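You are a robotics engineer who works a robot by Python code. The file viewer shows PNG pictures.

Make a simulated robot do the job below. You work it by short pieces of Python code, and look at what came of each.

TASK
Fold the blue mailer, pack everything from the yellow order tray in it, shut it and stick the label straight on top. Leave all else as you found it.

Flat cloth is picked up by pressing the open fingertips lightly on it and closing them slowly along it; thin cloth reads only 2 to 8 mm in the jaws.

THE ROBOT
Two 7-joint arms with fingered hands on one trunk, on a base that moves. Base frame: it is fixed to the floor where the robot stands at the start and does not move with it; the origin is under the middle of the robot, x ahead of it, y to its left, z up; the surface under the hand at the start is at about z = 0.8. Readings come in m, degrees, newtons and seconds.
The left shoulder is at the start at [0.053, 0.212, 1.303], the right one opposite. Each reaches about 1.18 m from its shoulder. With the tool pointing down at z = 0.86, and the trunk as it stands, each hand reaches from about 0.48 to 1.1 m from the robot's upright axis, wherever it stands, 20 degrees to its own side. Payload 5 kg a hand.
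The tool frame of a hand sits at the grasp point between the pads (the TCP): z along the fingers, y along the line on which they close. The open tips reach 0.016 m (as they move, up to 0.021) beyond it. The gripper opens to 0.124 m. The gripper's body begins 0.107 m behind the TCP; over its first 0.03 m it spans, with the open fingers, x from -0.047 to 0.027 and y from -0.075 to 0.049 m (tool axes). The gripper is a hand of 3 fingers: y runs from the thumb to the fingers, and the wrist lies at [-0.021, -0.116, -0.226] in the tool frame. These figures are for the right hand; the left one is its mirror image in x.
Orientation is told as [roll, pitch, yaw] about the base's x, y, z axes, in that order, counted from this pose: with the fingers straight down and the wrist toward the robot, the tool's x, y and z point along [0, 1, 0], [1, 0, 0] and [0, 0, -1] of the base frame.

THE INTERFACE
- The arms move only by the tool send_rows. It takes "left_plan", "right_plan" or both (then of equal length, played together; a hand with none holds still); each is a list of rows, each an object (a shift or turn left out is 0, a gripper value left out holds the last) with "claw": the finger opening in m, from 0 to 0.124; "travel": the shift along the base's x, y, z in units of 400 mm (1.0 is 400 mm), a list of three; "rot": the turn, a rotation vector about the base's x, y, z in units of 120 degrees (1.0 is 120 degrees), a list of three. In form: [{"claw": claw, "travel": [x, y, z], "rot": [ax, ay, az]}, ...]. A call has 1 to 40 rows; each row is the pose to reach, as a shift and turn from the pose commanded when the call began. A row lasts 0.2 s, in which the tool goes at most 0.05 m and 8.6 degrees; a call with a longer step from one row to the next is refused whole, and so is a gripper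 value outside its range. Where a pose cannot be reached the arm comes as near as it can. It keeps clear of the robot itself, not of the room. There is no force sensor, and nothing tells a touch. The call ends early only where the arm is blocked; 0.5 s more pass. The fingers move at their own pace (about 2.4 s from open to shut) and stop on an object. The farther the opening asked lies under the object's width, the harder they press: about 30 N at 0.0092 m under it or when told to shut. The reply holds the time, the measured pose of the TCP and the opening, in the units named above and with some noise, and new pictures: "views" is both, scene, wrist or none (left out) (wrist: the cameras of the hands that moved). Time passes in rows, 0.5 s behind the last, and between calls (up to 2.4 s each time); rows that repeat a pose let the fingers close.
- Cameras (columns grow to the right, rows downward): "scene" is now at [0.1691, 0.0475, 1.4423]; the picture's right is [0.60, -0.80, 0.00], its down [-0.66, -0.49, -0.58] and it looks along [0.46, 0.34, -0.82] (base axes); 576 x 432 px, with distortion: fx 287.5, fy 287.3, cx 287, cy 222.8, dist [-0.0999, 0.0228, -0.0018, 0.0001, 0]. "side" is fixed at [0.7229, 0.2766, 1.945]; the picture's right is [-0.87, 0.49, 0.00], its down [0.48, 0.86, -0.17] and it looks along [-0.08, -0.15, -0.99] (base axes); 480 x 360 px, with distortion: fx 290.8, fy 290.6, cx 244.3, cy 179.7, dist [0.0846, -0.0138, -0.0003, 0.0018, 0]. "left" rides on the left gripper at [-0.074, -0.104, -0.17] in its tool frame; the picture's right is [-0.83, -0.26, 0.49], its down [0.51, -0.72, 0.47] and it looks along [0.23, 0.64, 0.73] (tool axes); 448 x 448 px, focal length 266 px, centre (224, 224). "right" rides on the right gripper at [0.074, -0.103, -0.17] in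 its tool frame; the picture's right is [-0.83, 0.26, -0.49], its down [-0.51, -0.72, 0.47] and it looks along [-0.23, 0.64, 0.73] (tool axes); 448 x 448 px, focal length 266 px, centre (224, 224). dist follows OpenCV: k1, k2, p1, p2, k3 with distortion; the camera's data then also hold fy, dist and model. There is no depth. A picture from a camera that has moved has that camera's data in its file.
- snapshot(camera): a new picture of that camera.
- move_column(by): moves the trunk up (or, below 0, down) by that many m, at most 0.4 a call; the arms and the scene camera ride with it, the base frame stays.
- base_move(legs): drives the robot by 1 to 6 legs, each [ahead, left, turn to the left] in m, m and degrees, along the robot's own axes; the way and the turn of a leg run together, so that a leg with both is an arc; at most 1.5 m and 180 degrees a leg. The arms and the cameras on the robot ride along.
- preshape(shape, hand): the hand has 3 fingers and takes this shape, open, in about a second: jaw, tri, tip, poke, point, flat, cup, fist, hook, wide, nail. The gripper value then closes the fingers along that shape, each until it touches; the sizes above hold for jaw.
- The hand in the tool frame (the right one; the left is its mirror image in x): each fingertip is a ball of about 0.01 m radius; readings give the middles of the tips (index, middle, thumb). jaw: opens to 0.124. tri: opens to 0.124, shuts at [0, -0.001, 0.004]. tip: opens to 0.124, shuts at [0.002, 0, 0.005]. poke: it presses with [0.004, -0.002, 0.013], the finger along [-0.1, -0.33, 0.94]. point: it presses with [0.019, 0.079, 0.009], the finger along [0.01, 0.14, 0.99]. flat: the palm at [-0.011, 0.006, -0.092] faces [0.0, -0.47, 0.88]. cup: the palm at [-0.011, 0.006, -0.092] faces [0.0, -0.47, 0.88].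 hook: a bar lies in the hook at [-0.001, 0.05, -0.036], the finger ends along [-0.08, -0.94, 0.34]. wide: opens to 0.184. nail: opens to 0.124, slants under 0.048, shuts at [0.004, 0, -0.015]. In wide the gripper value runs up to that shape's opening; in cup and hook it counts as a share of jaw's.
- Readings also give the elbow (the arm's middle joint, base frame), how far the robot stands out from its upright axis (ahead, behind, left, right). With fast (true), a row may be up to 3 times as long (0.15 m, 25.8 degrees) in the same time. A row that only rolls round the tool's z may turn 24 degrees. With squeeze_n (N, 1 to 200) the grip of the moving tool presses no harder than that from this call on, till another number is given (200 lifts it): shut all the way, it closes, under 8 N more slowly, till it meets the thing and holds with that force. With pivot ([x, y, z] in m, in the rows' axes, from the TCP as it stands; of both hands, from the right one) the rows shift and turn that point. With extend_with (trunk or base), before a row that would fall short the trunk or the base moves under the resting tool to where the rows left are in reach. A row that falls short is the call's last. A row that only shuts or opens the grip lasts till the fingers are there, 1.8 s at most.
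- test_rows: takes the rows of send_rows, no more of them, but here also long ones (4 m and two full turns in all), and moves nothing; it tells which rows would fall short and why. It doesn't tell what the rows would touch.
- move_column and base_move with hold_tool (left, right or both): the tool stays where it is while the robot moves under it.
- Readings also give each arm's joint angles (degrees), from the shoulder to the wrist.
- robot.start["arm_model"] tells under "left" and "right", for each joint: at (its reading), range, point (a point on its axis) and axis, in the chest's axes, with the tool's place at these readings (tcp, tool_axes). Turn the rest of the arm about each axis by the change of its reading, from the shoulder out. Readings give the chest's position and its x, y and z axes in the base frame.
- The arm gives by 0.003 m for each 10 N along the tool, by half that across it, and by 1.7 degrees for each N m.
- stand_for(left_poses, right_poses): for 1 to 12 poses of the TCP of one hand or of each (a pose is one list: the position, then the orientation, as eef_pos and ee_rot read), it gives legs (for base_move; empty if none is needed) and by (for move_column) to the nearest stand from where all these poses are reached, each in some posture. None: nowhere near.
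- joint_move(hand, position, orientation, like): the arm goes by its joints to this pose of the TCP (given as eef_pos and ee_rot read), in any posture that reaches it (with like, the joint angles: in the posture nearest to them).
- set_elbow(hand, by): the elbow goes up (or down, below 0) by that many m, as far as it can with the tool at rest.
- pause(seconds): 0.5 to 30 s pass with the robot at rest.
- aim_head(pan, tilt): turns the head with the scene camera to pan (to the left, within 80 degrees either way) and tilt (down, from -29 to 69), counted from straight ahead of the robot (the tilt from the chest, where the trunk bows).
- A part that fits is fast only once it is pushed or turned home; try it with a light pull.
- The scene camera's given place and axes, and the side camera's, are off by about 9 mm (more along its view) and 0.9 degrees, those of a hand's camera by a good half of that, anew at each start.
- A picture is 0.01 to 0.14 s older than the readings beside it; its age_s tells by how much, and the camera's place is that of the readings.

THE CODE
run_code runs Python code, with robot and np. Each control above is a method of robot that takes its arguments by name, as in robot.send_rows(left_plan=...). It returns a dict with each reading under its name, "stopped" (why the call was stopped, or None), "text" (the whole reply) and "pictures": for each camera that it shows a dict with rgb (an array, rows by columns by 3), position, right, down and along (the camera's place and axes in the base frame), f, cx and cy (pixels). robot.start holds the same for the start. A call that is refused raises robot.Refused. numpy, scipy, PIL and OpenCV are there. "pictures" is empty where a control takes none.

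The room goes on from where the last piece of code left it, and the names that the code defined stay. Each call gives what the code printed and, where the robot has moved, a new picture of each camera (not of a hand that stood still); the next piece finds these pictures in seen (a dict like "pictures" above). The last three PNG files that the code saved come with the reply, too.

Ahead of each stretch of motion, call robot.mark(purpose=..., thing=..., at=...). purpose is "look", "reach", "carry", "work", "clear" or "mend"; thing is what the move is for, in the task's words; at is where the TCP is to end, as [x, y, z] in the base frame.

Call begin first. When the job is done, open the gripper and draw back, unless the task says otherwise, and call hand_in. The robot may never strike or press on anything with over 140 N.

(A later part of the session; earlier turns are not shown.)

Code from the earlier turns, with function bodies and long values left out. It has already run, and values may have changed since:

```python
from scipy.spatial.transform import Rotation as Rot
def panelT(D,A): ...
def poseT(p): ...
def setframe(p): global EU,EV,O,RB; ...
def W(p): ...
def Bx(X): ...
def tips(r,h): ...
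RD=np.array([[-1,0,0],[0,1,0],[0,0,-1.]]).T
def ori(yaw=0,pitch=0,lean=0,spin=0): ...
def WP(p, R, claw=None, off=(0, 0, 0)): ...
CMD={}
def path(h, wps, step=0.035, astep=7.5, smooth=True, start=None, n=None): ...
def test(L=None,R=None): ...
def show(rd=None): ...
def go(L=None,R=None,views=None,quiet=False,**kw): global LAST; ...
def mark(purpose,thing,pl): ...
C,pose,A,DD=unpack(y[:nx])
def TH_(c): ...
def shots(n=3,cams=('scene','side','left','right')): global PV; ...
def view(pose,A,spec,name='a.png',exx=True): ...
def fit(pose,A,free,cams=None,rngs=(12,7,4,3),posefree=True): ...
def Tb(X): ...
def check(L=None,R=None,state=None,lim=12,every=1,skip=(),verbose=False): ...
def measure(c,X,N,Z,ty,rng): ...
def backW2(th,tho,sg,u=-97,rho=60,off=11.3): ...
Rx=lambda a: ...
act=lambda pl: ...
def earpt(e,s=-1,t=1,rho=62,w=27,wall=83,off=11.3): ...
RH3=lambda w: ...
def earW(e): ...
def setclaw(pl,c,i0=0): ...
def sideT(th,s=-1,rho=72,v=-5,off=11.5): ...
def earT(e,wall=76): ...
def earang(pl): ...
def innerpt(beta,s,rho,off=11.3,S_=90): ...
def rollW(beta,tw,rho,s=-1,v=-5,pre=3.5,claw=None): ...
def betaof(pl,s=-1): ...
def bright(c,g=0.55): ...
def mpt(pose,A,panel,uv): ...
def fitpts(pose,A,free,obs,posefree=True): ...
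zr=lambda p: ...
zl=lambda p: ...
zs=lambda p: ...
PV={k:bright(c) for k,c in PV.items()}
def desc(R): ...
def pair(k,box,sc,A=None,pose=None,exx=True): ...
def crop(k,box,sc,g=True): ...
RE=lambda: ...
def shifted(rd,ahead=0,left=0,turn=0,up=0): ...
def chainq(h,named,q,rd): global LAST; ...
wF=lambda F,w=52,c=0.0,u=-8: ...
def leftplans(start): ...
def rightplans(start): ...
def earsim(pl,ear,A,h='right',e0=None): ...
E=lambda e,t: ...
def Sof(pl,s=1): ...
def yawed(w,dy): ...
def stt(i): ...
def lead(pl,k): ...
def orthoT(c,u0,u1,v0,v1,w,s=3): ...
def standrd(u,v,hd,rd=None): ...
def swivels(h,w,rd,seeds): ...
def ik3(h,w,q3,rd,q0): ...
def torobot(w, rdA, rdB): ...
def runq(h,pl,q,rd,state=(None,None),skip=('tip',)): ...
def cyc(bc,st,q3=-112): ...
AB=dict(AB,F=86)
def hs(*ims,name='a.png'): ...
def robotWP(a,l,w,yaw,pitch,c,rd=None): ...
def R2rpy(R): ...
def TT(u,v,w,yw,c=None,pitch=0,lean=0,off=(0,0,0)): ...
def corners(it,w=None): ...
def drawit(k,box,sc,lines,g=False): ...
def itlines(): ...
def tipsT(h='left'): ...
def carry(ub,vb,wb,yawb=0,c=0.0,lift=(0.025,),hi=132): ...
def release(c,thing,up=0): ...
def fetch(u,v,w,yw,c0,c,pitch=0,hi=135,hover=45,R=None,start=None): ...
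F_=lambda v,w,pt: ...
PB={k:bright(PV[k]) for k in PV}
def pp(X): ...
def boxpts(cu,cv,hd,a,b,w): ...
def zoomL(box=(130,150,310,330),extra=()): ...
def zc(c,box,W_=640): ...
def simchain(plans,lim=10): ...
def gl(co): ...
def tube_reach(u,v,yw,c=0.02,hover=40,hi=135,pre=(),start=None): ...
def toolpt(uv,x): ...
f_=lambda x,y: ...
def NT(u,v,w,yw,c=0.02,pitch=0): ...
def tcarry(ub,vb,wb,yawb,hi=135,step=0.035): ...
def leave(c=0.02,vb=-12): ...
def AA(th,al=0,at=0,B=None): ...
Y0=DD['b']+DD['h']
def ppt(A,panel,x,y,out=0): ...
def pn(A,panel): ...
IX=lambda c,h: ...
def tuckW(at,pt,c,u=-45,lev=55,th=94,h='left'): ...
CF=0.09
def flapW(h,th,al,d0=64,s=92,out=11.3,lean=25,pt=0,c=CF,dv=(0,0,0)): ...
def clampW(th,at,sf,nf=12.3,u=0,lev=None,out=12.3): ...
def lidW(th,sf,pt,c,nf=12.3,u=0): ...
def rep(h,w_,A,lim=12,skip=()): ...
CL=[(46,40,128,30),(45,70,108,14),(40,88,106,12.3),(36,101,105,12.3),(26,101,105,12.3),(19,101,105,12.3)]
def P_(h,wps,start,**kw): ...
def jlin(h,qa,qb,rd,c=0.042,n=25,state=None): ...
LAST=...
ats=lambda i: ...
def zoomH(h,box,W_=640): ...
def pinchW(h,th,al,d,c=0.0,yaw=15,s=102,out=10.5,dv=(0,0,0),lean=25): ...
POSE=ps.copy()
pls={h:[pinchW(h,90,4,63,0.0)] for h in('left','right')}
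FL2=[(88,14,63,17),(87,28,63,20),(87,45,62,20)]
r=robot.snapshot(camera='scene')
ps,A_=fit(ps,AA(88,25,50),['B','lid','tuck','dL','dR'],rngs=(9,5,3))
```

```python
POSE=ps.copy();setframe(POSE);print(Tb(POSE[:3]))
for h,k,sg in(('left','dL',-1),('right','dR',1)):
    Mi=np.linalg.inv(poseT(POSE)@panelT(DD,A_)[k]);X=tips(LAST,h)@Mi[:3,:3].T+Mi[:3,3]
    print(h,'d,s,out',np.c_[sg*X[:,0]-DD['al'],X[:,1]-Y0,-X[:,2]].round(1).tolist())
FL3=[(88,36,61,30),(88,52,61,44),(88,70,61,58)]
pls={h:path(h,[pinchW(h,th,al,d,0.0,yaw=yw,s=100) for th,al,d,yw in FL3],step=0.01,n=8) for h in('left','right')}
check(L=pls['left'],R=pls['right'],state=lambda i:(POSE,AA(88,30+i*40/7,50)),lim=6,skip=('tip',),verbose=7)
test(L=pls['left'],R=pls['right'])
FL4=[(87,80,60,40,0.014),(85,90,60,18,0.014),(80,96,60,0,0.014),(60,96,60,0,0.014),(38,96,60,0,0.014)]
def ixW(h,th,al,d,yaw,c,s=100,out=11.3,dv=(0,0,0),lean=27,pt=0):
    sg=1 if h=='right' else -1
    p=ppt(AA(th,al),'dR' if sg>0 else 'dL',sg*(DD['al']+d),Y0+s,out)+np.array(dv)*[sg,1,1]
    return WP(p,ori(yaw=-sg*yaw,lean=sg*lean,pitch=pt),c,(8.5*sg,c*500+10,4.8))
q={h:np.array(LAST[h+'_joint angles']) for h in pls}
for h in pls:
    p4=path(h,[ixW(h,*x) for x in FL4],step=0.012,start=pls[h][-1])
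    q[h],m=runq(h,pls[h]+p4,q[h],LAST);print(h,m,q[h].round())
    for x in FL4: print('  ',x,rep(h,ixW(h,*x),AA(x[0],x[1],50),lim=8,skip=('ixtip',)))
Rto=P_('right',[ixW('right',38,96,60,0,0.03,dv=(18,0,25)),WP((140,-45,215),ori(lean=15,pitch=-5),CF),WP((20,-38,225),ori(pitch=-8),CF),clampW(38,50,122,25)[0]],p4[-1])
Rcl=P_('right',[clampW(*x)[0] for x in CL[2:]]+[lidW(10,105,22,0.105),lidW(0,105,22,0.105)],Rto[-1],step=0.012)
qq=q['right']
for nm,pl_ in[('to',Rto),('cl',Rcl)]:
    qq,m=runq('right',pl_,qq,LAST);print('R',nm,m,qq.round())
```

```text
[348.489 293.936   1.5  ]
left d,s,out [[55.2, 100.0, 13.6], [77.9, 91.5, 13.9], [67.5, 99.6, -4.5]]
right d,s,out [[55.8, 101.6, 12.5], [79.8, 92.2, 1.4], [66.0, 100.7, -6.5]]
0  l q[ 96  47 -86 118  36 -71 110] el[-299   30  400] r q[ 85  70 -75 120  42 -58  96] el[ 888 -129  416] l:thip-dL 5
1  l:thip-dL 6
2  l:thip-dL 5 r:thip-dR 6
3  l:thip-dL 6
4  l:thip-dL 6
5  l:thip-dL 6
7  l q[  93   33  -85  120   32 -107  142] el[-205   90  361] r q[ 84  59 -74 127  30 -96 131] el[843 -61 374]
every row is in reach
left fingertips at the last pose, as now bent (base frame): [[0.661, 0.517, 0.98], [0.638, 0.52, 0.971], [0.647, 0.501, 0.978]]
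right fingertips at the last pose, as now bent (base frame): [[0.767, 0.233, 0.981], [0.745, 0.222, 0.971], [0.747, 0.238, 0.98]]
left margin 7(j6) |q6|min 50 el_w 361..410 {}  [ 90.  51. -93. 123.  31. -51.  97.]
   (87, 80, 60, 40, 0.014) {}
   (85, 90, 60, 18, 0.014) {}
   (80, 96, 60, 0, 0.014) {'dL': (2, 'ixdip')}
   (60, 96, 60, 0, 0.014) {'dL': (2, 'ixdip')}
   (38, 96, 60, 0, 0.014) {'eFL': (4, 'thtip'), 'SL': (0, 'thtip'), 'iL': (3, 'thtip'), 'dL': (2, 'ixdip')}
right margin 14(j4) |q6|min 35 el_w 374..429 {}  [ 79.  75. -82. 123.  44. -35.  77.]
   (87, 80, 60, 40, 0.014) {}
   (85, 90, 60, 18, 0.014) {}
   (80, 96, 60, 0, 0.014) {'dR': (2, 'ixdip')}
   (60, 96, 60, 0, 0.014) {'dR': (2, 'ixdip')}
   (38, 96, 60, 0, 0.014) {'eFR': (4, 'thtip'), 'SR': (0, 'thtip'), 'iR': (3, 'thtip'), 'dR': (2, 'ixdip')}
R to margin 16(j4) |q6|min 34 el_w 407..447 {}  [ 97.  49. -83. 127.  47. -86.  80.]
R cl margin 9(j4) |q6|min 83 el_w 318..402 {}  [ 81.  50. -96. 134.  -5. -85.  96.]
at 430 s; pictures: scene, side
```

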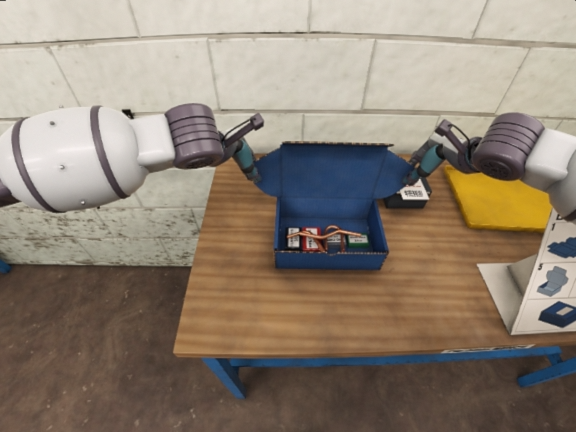

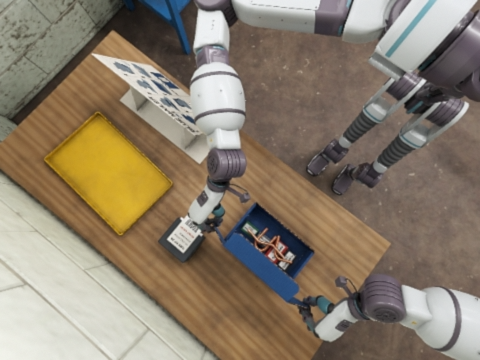

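```python
GR={}
for h,k in(('left','dL'),('right','dR')):
    t=tips(LAST,h);Pm=(t[0]+t[2])/2;M=poseT(POSE)@panelT(DD,A_)[k];loc=np.linalg.inv(M)@np.r_[Pm,1]
    ft=np.array(LAST[h+'_fingertips']);GR[h]=(k,loc,(ft[0]+ft[2])/2*1000)
def rigW(h,th,al,yaw,c=0.,lean=25):
    k,loc,off=GR[h];sg=1 if h=='right' else -1
    return WP(Bx((poseT(POSE)@panelT(DD,AA(th,al))[k]@loc)[:3]),ori(yaw=-sg*yaw,lean=sg*lean),c,off)
FL3=[(88.5,36,30),(88.5,52,45),(88.5,70,60)]
pls={h:path(h,[rigW(h,*x) for x in FL3],step=0.01,n=9) for h in('left','right')}
for h in pls: print(Bx(CMD[h][0]).round(),[Bx(q[0]).round().tolist() for q in pls[h][::2]])
check(L=pls['left'],R=pls['right'],state=lambda i:(POSE,AA(88,30+i*40/8,50)),lim=3,skip=('tip',),verbose=8)
go(L=pls['left'],R=pls['right'])
shots(3)
for k in PV:PB[k]=bright(PV[k])
ps,A_=fit(POSE,AA(88,68,50),['B','lid','tuck','dL','dR'],rngs=(12,7,4,3))
view(ps,A_,[('left',2.2,(150,100,448,440)),('right',2.2,(0,100,298,440))],name='a.png',exx=False)
```

```text
[-180.   64.  183.] [[-181.0, 61.0, 183.0], [-179.0, 54.0, 183.0], [-172.0, 45.0, 183.0], [-163.0, 37.0, 183.0], [-153.0, 30.0, 183.0]]
[177.  62. 183.] [[177.0, 56.0, 183.0], [174.0, 46.0, 183.0], [166.0, 39.0, 183.0], [156.0, 32.0, 183.0], [145.0, 27.0, 183.0]]
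0  l q[ 96  47 -86 118  36 -71 109] el[-297   32  400] r q[ 86  70 -75 120  42 -59  96] el[ 887 -126  415] l:thip-dL 0
1  l:thip-dL -2
2  l:thip-dL -4
3  l:thip-dL -4
4  l:thip-dL -4
5  l:thip-dL -4
6  l:thip-dL -4
7  l:thip-dL -3
8  l q[  93   32  -84  118   32 -108  143] el[-201   92  362] r q[ 84  58 -74 126  30 -98 133] el[836 -51 371] l:thip-dL -3
t 432.5 stopped None chest [ -89. -624.  501.]
l tcp [-152.711   30.955  183.5  ] err [-0.205  0.749  0.751] 0.4deg grip 0.0001 tips [[-154.6, 43.2, 180.9], [-162.3, 22.7, 173.6], [-141.9, 25.7, 180.1]] el [-545. -221.  365.] q [  94.   33.  -84.  118.   32. -108.  143.]
r tcp [146.387  25.99  184.3  ] err [ 1.172 -0.545  1.537] 0.5deg grip 0.0001 tips [[153.3, 40.4, 183.3], [154.0, 15.9, 174.1], [139.3, 24.3, 181.1]] el [ 502. -329.  376.] q [ 85.  58. -75. 126.  31. -98. 133.]
[83, 12, 64, 77] rms 0.62 centre [ 0.185 -1.873  1.5  ] heading 19.9 {'F': 87.0, 'B': 86.3, 'lid': 4.9, 'eFL': 90.0, 'eBL': 90.0, 'eFR': 90.0, 'eBR': 90.0, 'SL': 90.0, 'SR': 90.0, 'rL': 90.0, 'iL': 90.0, 'rR': 90.0, 'iR': 90.0, 'dL': 65.2, 'dR': 67.5, 'tuck': 45.1}
at 432 s; pictures: scene, right, left, side, a.png
```

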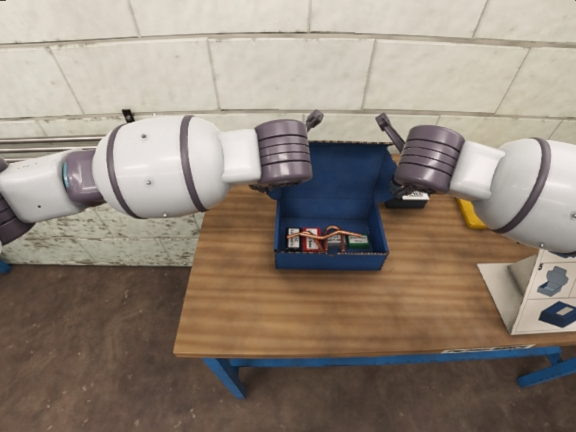

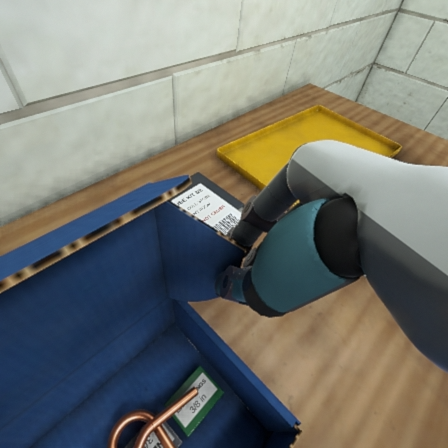

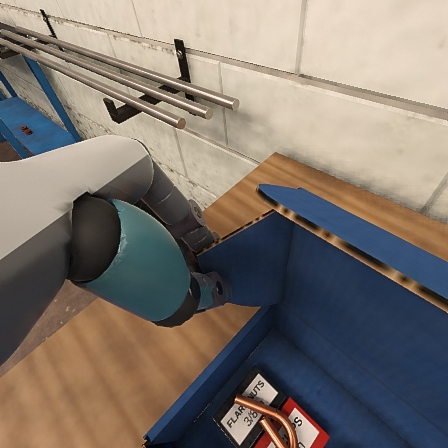

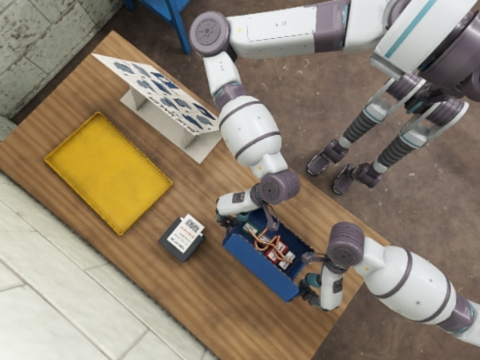

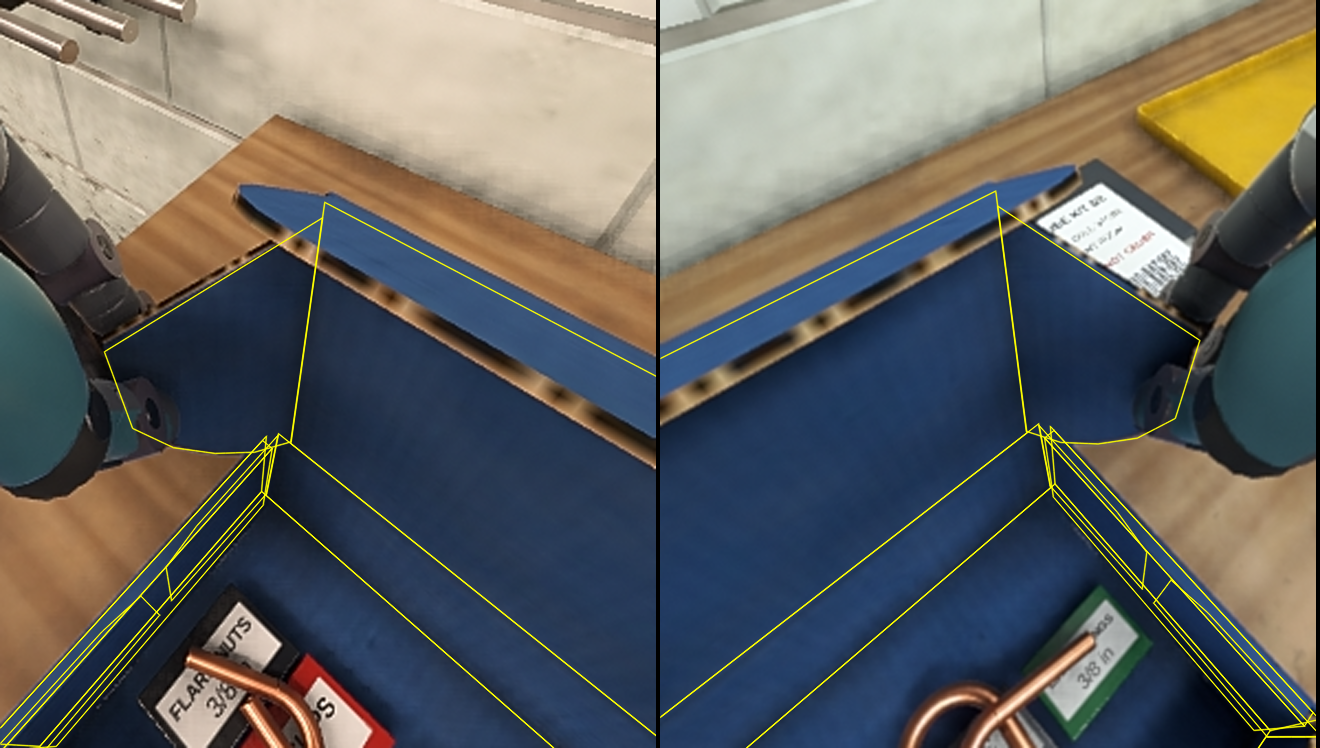

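```python
POSE=ps.copy();setframe(POSE)
def dso(h,A,pose=None):
    k='dL' if h=='left' else 'dR';sg=-1 if h=='left' else 1
    Mi=np.linalg.inv(poseT(POSE if pose is None else pose)@panelT(DD,A)[k]);X=tips(LAST,h)@Mi[:3,:3].T+Mi[:3,3]
    return np.c_[sg*X[:,0]-DD['al'],X[:,1]-Y0,-X[:,2]].round(1)
for h in('left','right'): print(h,dso(h,A_).tolist())
CO=0.018
FL4=[(88.5,68,55,60,CO,25),(88,78,51,44,CO,26),(87,88,46,28,CO,28),(82,96,42,14,CO,30),(72,97,41,10,CO,30),(60,97,41,10,CO,30)]
def ixw(h,x): return ixW(h,*x[:5],lean=x[5],s=101,out=11.0)
pls={}
for h in('left','right'):
    a=ixw(h,FL4[0]);p0=CMD[h]
    first=[((p0[0]+a[0])/2,a[1],CO),a]
    pls[h]=first+path(h,[ixw(h,x) for x in FL4[1:]],step=0.012,astep=6.5,start=a,n=13)
    print(h,Bx(p0[0]).round(),Bx(a[0]).round())
    for x in FL4: print('  ',x,rep(h,ixw(h,x),AA(x[0],x[1],50),lim=8,skip=('ixtip',)))
test(L=pls['left'],R=pls['right'])
```

```text
left [[54.4, 99.9, 11.0], [76.4, 93.0, 9.3], [64.9, 99.4, -7.9]]
right [[55.3, 102.3, 10.7], [78.4, 93.6, 1.8], [64.8, 100.4, -8.5]]
left [-153.   32.  183.] [-141.   25.  182.]
   (88.5, 68, 55, 60, 0.018, 25) {'dL': (4, 'mdtip')}
   (88, 78, 51, 44, 0.018, 26) {'dL': (7, 'thtip')}
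   (87, 88, 46, 28, 0.018, 28) {'dL': (1, 'thtip')}
   (82, 96, 42, 14, 0.018, 30) {'dL': (6, 'thtip')}
   (72, 97, 41, 10, 0.018, 30) {'dL': (5, 'ixdip')}
   (60, 97, 41, 10, 0.018, 30) {'dL': (4, 'ixdip')}
right [145.  29. 183.] [141.  25. 182.]
   (88.5, 68, 55, 60, 0.018, 25) {'dR': (4, 'mdtip')}
   (88, 78, 51, 44, 0.018, 26) {'dR': (7, 'thtip')}
   (87, 88, 46, 28, 0.018, 28) {'dR': (1, 'thtip')}
   (82, 96, 42, 14, 0.018, 30) {'dR': (6, 'thtip')}
   (72, 97, 41, 10, 0.018, 30) {'dR': (5, 'ixdip')}
   (60, 97, 41, 10, 0.018, 30) {'dR': (4, 'ixdip')}
every row is in reach
left fingertips at the last pose, as now bent (base frame): [[0.629, 0.481, 0.947], [0.616, 0.497, 0.937], [0.609, 0.478, 0.946]]
right fingertips at the last pose, as now bent (base frame): [[0.721, 0.245, 0.949], [0.713, 0.222, 0.937], [0.702, 0.235, 0.947]]
at 432 s; pictures: scene, side
```

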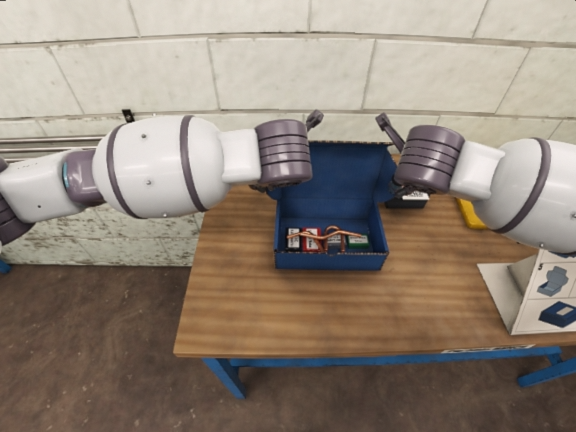

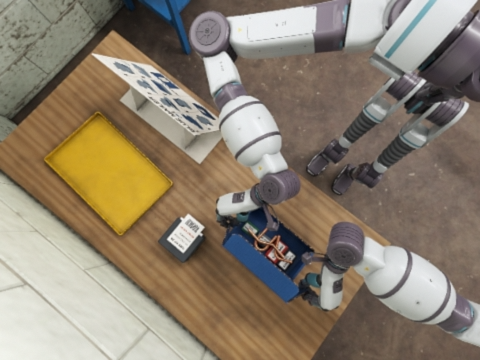

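```python
CO=0.028
FL4=[(88.5,68,55,60,CO,25),(88,78,51,44,CO,26),(87,88,46,27,CO,28),(82,96,42,13,CO,30),(72,97,41,8,CO,30),(60,97,41,8,CO,30)]
for h in('left','right'):
    a=ixw(h,FL4[0]);p0=CMD[h]
    first=[(p0[0]+(a[0]-p0[0])*f,a[1],CO) for f in(0.33,0.67,1)]
    pls[h]=first+path(h,[ixw(h,x) for x in FL4[1:]],step=0.012,astep=6.5,start=a,n=13)
for x in FL4: print('  ',x,rep(h,ixw(h,x),AA(x[0],x[1],50),lim=8,skip=('ixtip',)))
mark('work','dust flaps and lid of the blue mailer',pls['left'])
go(L=pls['left'],R=pls['right'],squeeze_n=30)
shots(3)
for k in PV:PB[k]=bright(PV[k])
ps,A_=fit(POSE,AA(60,96,50),['B','lid','tuck','dL','dR'],rngs=(12,7,4,3))
view(ps,A_,[('left',1.5,(0,0,448,448)),('right',1.5,(0,0,448,448))],name='a.png',exx=False)
view(ps,A_,[('scene',4,(235,135,420,300)),('side',4,(190,175,335,320))],name='b.png',exx=False)
```

```text
(88.5, 68, 55, 60, 0.028, 25) {'dR': (4, 'mdtip')}
   (88, 78, 51, 44, 0.028, 26) {}
   (87, 88, 46, 27, 0.028, 28) {}
   (82, 96, 42, 13, 0.028, 30) {'dR': (6, 'ixdip')}
   (72, 97, 41, 8, 0.028, 30) {'dR': (4, 'ixdip')}
   (60, 97, 41, 8, 0.028, 30) {'dR': (4, 'ixdip')}
t 436.3 stopped None chest [ -88. -623.  501.]
l tcp [-135.359  -20.409  148.1  ] err [-1.062 -0.386 -0.255] 0.4deg grip 0.0281 tips [[-129.4, 4.2, 147.9], [-148.6, 0.8, 136.9], [-130.6, -44.1, 145.1]] el [-657. -316.  384.] q [ 92.  51. -90. 125.  31. -57. 106.]
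r tcp [134.08  -19.841 149.2  ] err [-0.217  0.182  0.845] 0.3deg grip 0.0271 tips [[127.3, 7.1, 150.3], [149.0, 2.4, 137.4], [128.2, -44.6, 145.7]] el [ 573. -440.  424.] q [ 81.  76. -78. 126.  43. -41.  87.]
[34, 27, 23, 13] rms 0.58 centre [-2.462  2.734  1.5  ] heading 19.3 {'F': 87.0, 'B': 88.1, 'lid': 32.5, 'eFL': 90.0, 'eBL': 90.0, 'eFR': 90.0, 'eBR': 90.0, 'SL': 90.0, 'SR': 90.0, 'rL': 90.0, 'iL': 90.0, 'rR': 90.0, 'iR': 90.0, 'dL': 96.0, 'dR': 96.0, 'tuck': 53.8}
at 436 s; pictures: scene, right, left, side, a.png, b.png
```

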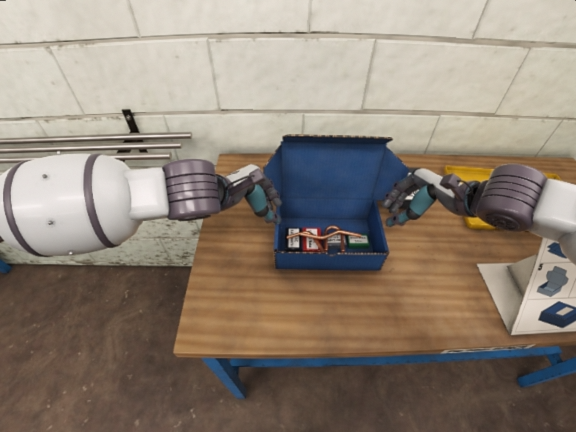

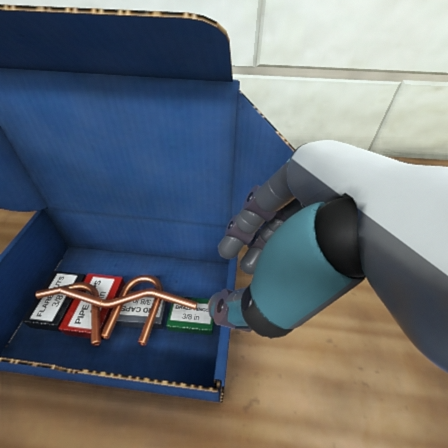

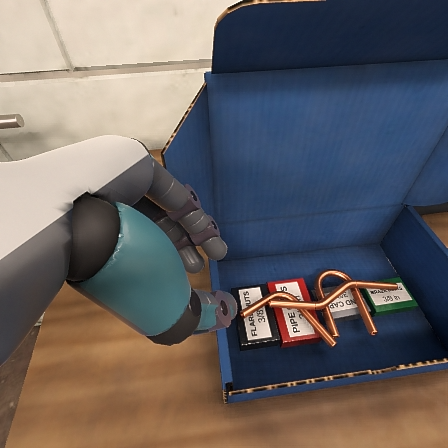

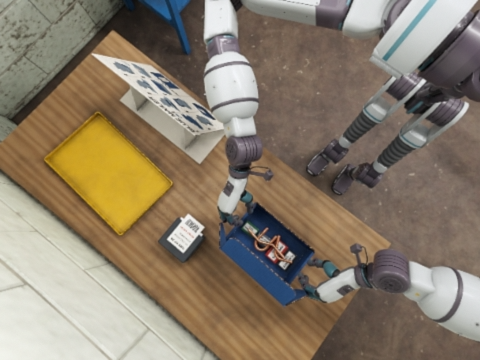

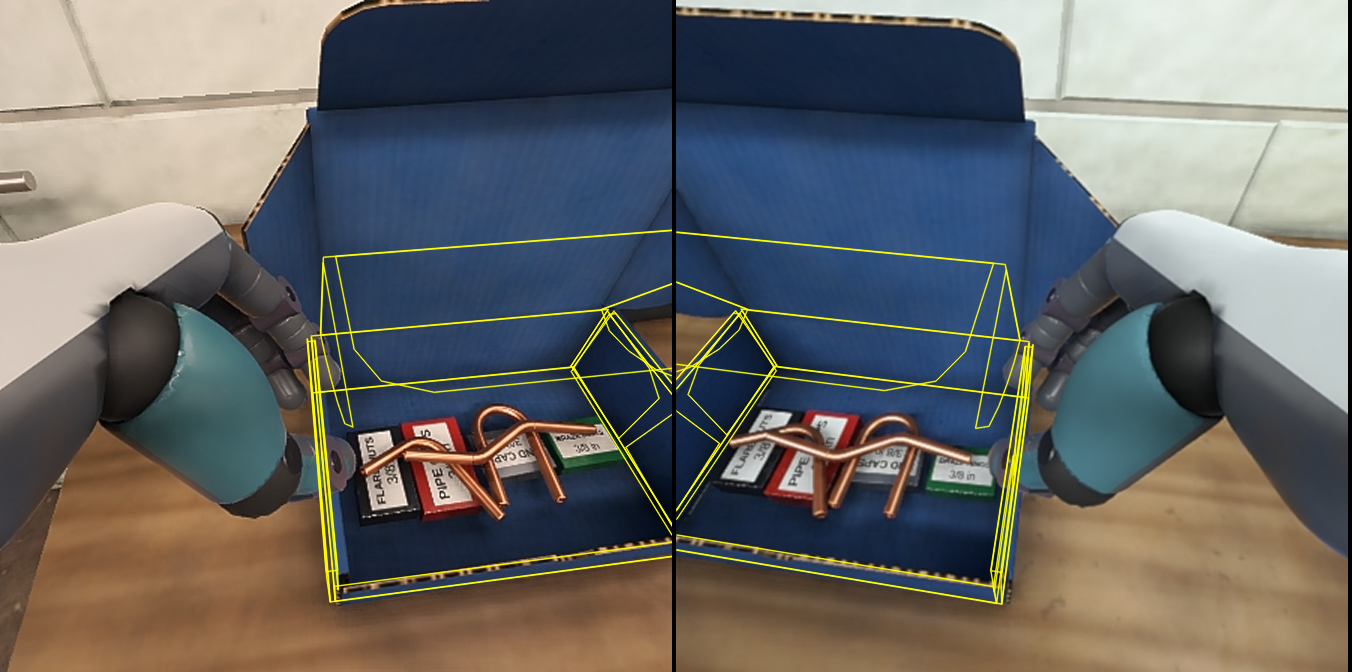

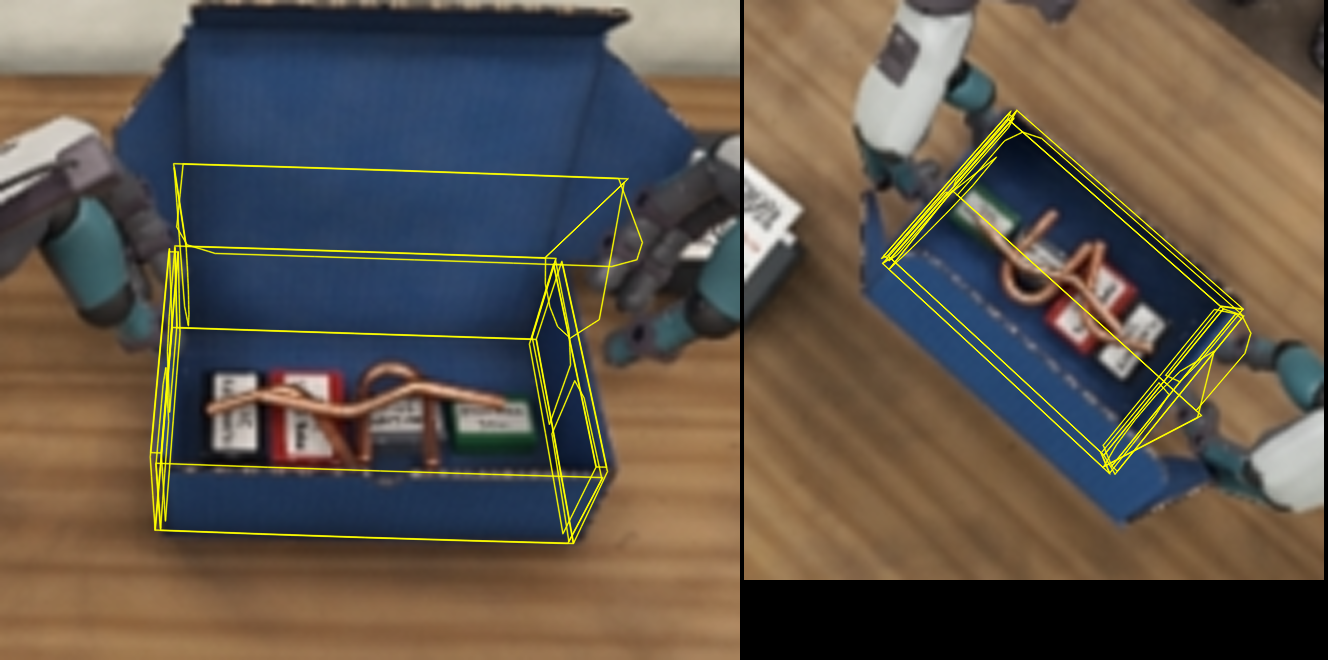

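```python
ps,A_=fit(POSE,AA(97,45,50),['B','lid','tuck','dL','dR'],rngs=(12,7,4,3))
ps,A_=fit(ps,A_,['B','lid','tuck','dL','dR','F'],rngs=(5,3))
view(ps,A_,[('left',1.5,(0,0,448,448)),('right',1.5,(0,0,448,448))],name='a.png',exx=False)
view(ps,A_,[('scene',4,(235,125,420,290)),('side',4,(190,175,335,320))],name='b.png',exx=False)
```

```text
[101, 12, 119, 134] rms 0.68 centre [0.272 2.984 1.5  ] heading 20.2 {'F': 87.0, 'B': 88.1, 'lid': -1.6, 'eFL': 90.0, 'eBL': 90.0, 'eFR': 90.0, 'eBR': 90.0, 'SL': 90.0, 'SR': 90.0, 'rL': 90.0, 'iL': 90.0, 'rR': 90.0, 'iR': 90.0, 'dL': 62.0, 'dR': 49.9, 'tuck': 53.0}
[116, 13, 121, 134] rms 0.67 centre [0.234 3.013 1.5  ] heading 20.2 {'F': 84.5, 'B': 88.1, 'lid': -1.7, 'eFL': 90.0, 'eBL': 90.0, 'eFR': 90.0, 'eBR': 90.0, 'SL': 90.0, 'SR': 90.0, 'rL': 90.0, 'iL': 90.0, 'rR': 90.0, 'iR': 90.0, 'dL': 62.3, 'dR': 49.9, 'tuck': 53.0}
at 436 s; pictures: a.png, b.png
```

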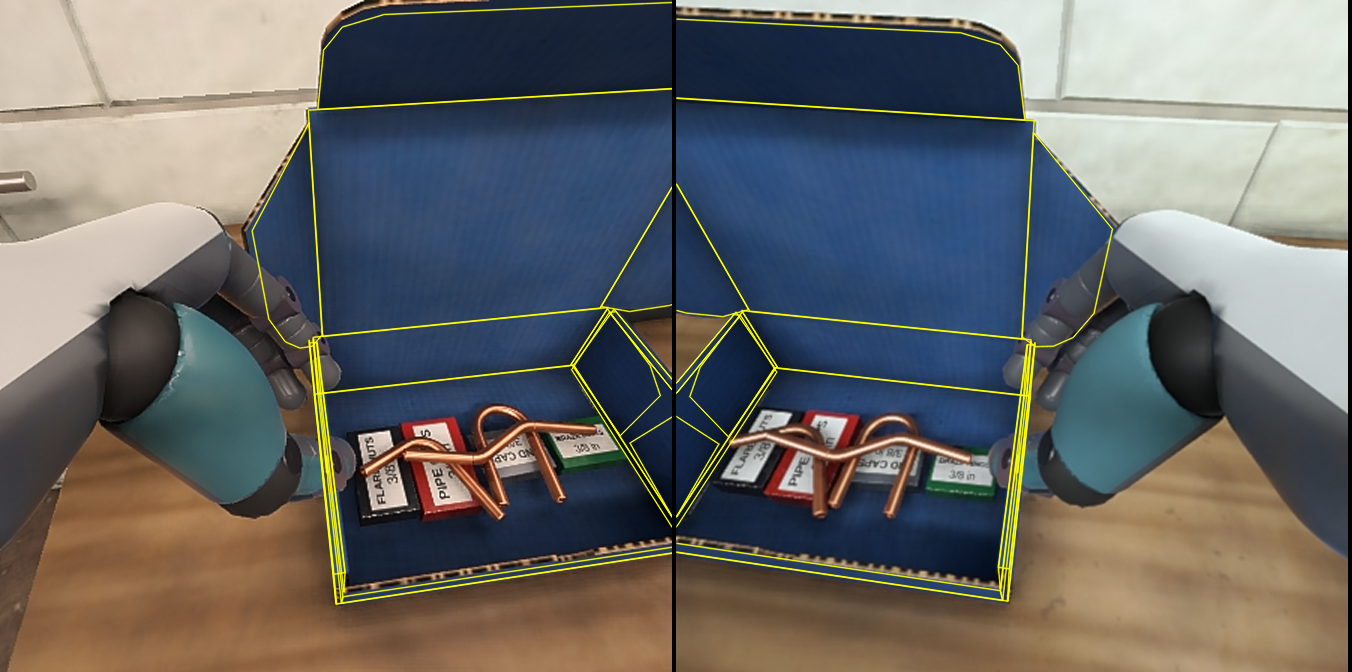

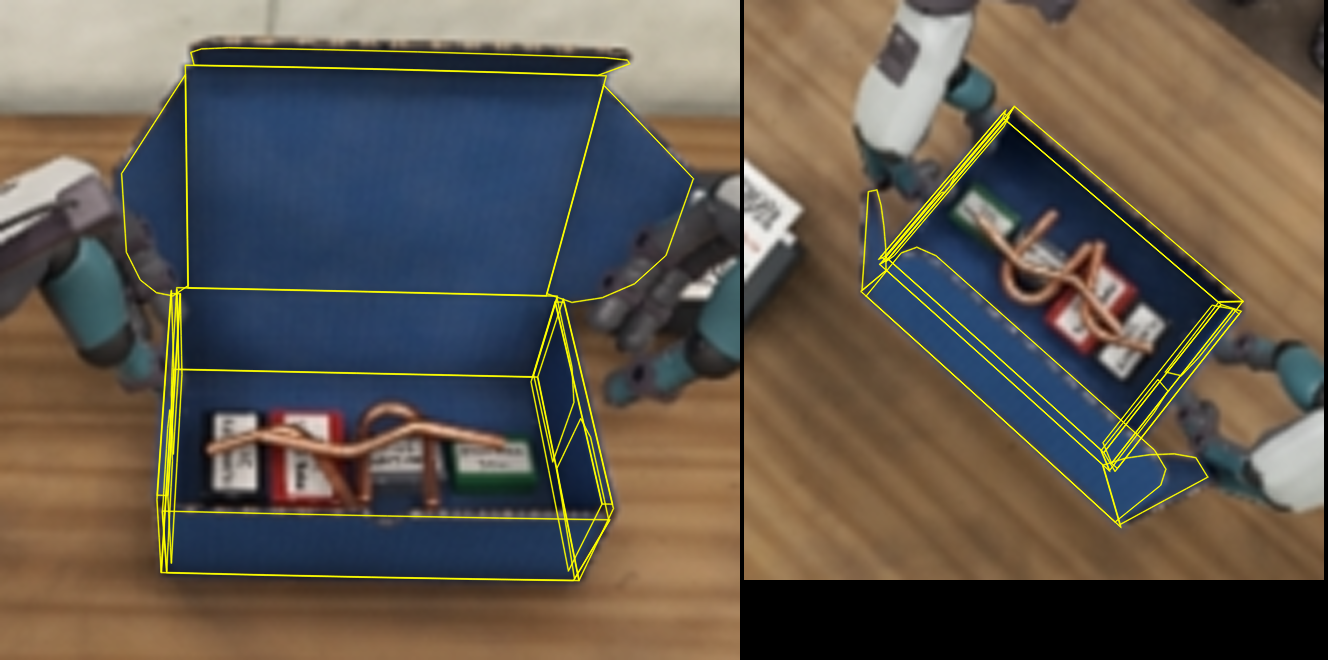

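```python
shots(6,('left','right'))
g=lambda c,box,W_:np.clip(255*(zc(c,box,W_)/255.)**0.55*1.15,0,255).astype(np.uint8)
hs(g(PV['right'],(0,170,90,260),630),g(PV['left'],(358,165,448,255),630),name='a.png')
```

```text
at 436 s; pictures: a.png
```

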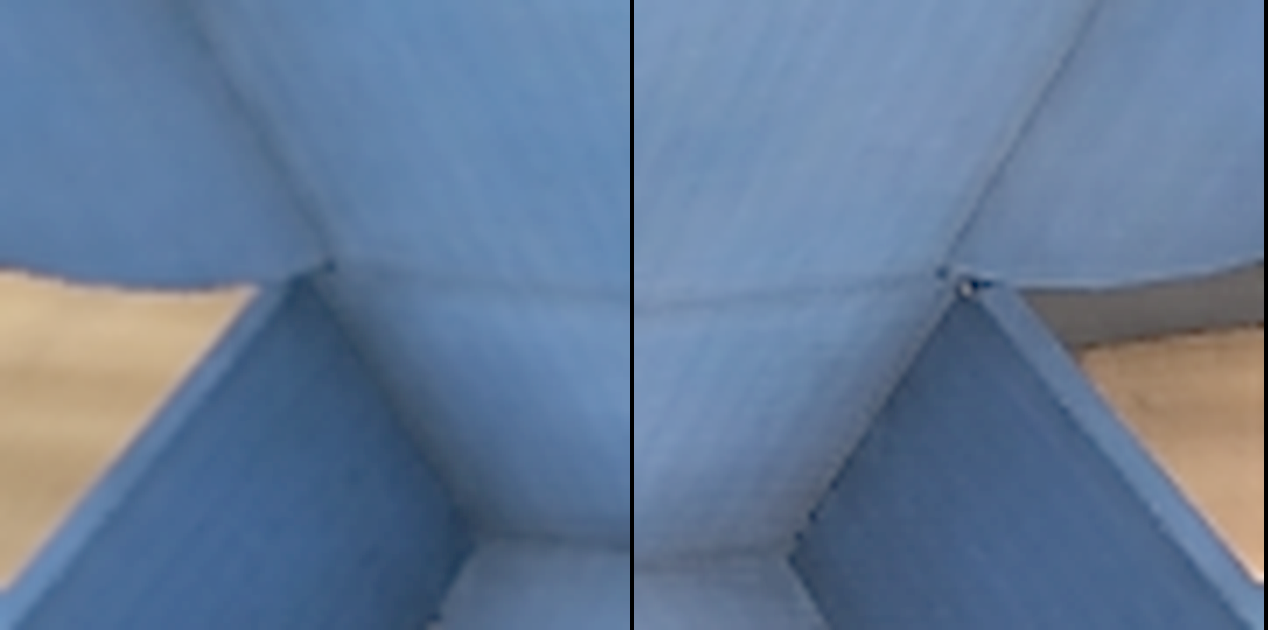

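```python
POSE=ps.copy();setframe(POSE);AB.update(B=87.5,F=86)
CT=0.047
def hookR(sg,pt,yaw=20,lean=15): return RB@(Rot.from_euler('x',pt,degrees=True)*Rot.from_euler('z',sg*yaw,degrees=True)*Rot.from_euler('y',sg*lean,degrees=True)).as_matrix()@RD
def foldT(h,al,d=47,th=94,s=118,out=12.5,pt=-2,dv=(0,0,0)):
    sg=1 if h=='right' else -1
    p=ppt(AA(th,al),'dR' if sg>0 else 'dL',sg*(DD['al']+d),Y0+s,out)+np.array(dv)*[sg,1,1]
    return WP(p,hookR(sg,pt),CT,TH_(CT))
def hookW(h,th,sf,lag,al=97,nf=12.0):
    sg=1 if h=='right' else -1;R=hookR(sg,90-th-lag);A=AA(th,al)
    dvec=RB.T@R@(np.array(TH_(CT))-np.array(IX(CT,h)));nT=-dvec@pn(A,'lid')-nf
    uT=DD['al']-nT*np.tan(np.radians(al-90))+12.5/np.cos(np.radians(al-90))
    return WP(ppt(A,'lid',sg*uT-dvec[0],Y0+sf,nf),R,CT,IX(CT,h))
def loc(h,w_,A):
    k='dL' if h=='left' else 'dR';sg=-1 if h=='left' else 1;o=[]
    for pan,off in((k,TH_(w_[2])),('lid',IX(w_[2],h))):
        Mi=np.linalg.inv(poseT(POSE)@panelT(DD,A)[pan]);X=Mi[:3,:3]@(w_[0]+w_[1]@np.array(off)/1000)+Mi[:3,3]
        o.append([round(sg*X[0]-(DD['al'] if pan==k else 0)),round(X[1]-Y0),round(-X[2])])
    return o
for al in(50,70,85,97):
    w_=foldT('right',al);print(al,Bx(w_[0]).round(),loc('right',w_,AA(94,al,52)),rep('right',w_,AA(94,al,52),lim=10,skip=('thtip',)))
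HK=[(90,120,0),(78,115,5),(65,108,12),(52,100,20),(38,92,26)]
for x in HK:
    w_=hookW('right',*x);print(x,Bx(w_[0]).round(),loc('right',w_,AA(x[0],97,52)),rep('right',w_,AA(x[0],97,52),lim=10,skip=('thtip','ixtip')),Bx(w_[0]+w_[1]@np.array(TH_(CT))/1000).round())
```

```text
50 [151. 102. 203.] [[47, 118, 12], [130, 121, 32]] {'dR': (0, 'thip')}
70 [139.  91. 204.] [[47, 118, 12], [118, 121, 20]] {'lid': (9, 'ixtip'), 'dR': (3, 'thip')}
85 [128.  85. 204.] [[47, 118, 12], [107, 121, 14]] {'lid': (3, 'ixtip'), 'dR': (5, 'thip')}
97 [118.  82. 204.] [[47, 118, 12], [97, 121, 12]] {'lid': (1, 'ixtip'), 'dR': (6, 'thip')}
(90, 120, 0) [118.  74. 204.] [[47, 119, 12], [97, 120, 12]] {'lid': (9, 'mdtip'), 'dR': (6, 'thip')} [129.  42. 202.]
(78, 115, 5) [118.  50. 196.] [[46, 120, 12], [97, 115, 12]] {'lid': (9, 'mdtip'), 'dR': (6, 'thip')} [129.  18. 189.]
(65, 108, 12) [118.  28. 181.] [[45, 120, 12], [97, 108, 12]] {'lid': (8, 'mdtip'), 'dR': (6, 'thip')} [129.  -3. 171.]
(52, 100, 20) [118.  11. 161.] [[43, 120, 12], [98, 100, 12]] {'lid': (6, 'mdtip'), 'dR': (5, 'thip')} [129. -19. 149.]
(38, 92, 26) [118.  -1. 138.] [[41, 118, 13], [98, 92, 12]] {'lid': (5, 'mdtip'), 'dR': (5, 'thip')} [129. -29. 121.]
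at 436 s; pictures: none, as the robot has not moved
```

```python
pls={};fo={}
for h in('left','right'):
    sg=1 if h=='right' else -1;a0=42 if sg>0 else 48
    pls[h]=path(h,[WP((sg*190,-2,165),hookR(sg,0,2,24),0.04),WP((sg*203,60,192),hookR(sg,-1,14,18),CT),foldT(h,a0,dv=(16,2,0)),foldT(h,a0+4)],step=0.035,n=9)
    fo[h]=path(h,[foldT(h,a) for a in(60,72,85,97)],step=0.01,start=pls[h][-1],n=6)
A0=AA(93.5,50,52);A0['dL']=60
check(L=pls['left'],R=pls['right'],state=(POSE,A0),lim=12,verbose=8)
test(L=pls['left']+fo['left'],R=pls['right']+fo['right'])
```

```text
0  l q[ 95  53 -91 123  37 -53  98] el[-334   -6  402] r q[ 83  78 -79 123  52 -39  75] el[ 909 -182  434] l:ixdip-dL -6 r:ixpip-dR -0
1  l:ixdip-dL 5 r:ixdip-dR 2
2  r:ixtip-dR 3
3  r:ixtip-dR 10
8  l q[110  42 -97 100  74 -46  48] el[-268   70  478] r q[ 96  62 -79  99  84 -51  24] el[854 -56 432] l:thtip-dL 8 r:thip-dR 4
every row is in reach
left fingertips at the last pose, as now bent (base frame): [[0.742, 0.495, 1.001], [0.741, 0.518, 0.995], [0.693, 0.503, 1.002]]
right fingertips at the last pose, as now bent (base frame): [[0.812, 0.308, 1.002], [0.826, 0.288, 0.995], [0.779, 0.268, 1.002]]
at 436 s; pictures: scene, side
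```

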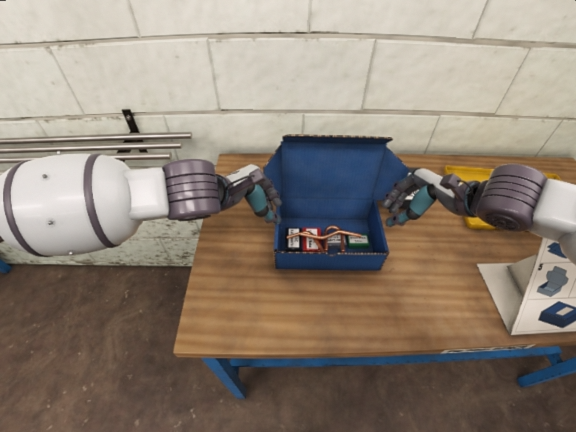

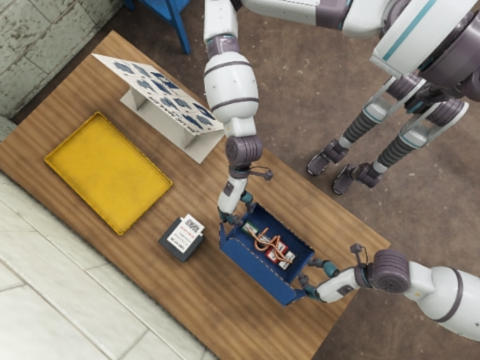

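```python
for h in('left','right'):
    sg=1 if h=='right' else -1;a0=40 if sg>0 else 44
    pls[h]=path(h,[WP((sg*165,-36,152),hookR(sg,0,-4,27),0.032),WP((sg*208,-8,172),hookR(sg,0,5,22),0.042),WP((sg*208,62,194),hookR(sg,-1,15,17),CT),foldT(h,a0,dv=(16,2,0)),foldT(h,a0+4)],step=0.035,n=10)
    fo[h]=path(h,[foldT(h,a) for a in(60,72,85,97)],step=0.01,start=pls[h][-1],n=6)
check(L=pls['left'],R=pls['right'],state=(POSE,AA(92,50,52)),lim=10)
robot.mark(purpose='mend',thing='dust flaps of the blue mailer',at=[float(v) for v in fo['left'][-1][0]])
go(L=pls['left']+fo['left'],R=pls['right']+fo['right'])
shots(3)
for k in PV:PB[k]=bright(PV[k])
ps,A_=fit(POSE,AA(92,95,52),['B','lid','tuck','dL','dR'],rngs=(12,7,4,3))
view(ps,A_,[('left',1.5,(0,0,448,448)),('right',1.5,(0,0,448,448))],name='a.png',exx=False)
view(ps,A_,[('scene',4,(235,125,420,290)),('side',4,(190,175,335,320))],name='b.png',exx=False)
```

```text
0  r:ixpip-dR 9
9  l:thip-dL 5 r:thip-dR 8
t 440.1 stopped None chest [ -91. -623.  500.]
l tcp [-118.262   82.84   203.3  ] err [-0.554  0.533 -1.181] 0.2deg grip 0.0459 tips [[-97.8, 110.1, 199.1], [-120.4, 117.8, 193.0], [-129.5, 50.7, 200.3]] el [-598. -234.  476.] q [111.  40. -97. 103.  70. -47.  54.]
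r tcp [117.534  82.888 203.3  ] err [-0.174  0.581 -1.181] 0.1deg grip 0.0475 tips [[96.6, 110.7, 199.6], [119.5, 119.5, 193.3], [129.5, 49.5, 200.1]] el [ 514. -330.  430.] q [ 97.  61. -80. 104.  79. -51.  31.]
[81, 18, 85, 78] rms 0.79 centre [ 2.686 -3.087  1.5  ] heading 20.1 {'F': 86.0, 'B': 86.9, 'lid': 3.9, 'eFL': 90.0, 'eBL': 90.0, 'eFR': 90.0, 'eBR': 90.0, 'SL': 90.0, 'SR': 90.0, 'rL': 90.0, 'iL': 90.0, 'rR': 90.0, 'iR': 90.0, 'dL': 92.5, 'dR': 94.4, 'tuck': 51.0}
at 440 s; pictures: scene, right, left, side, a.png, b.png
```

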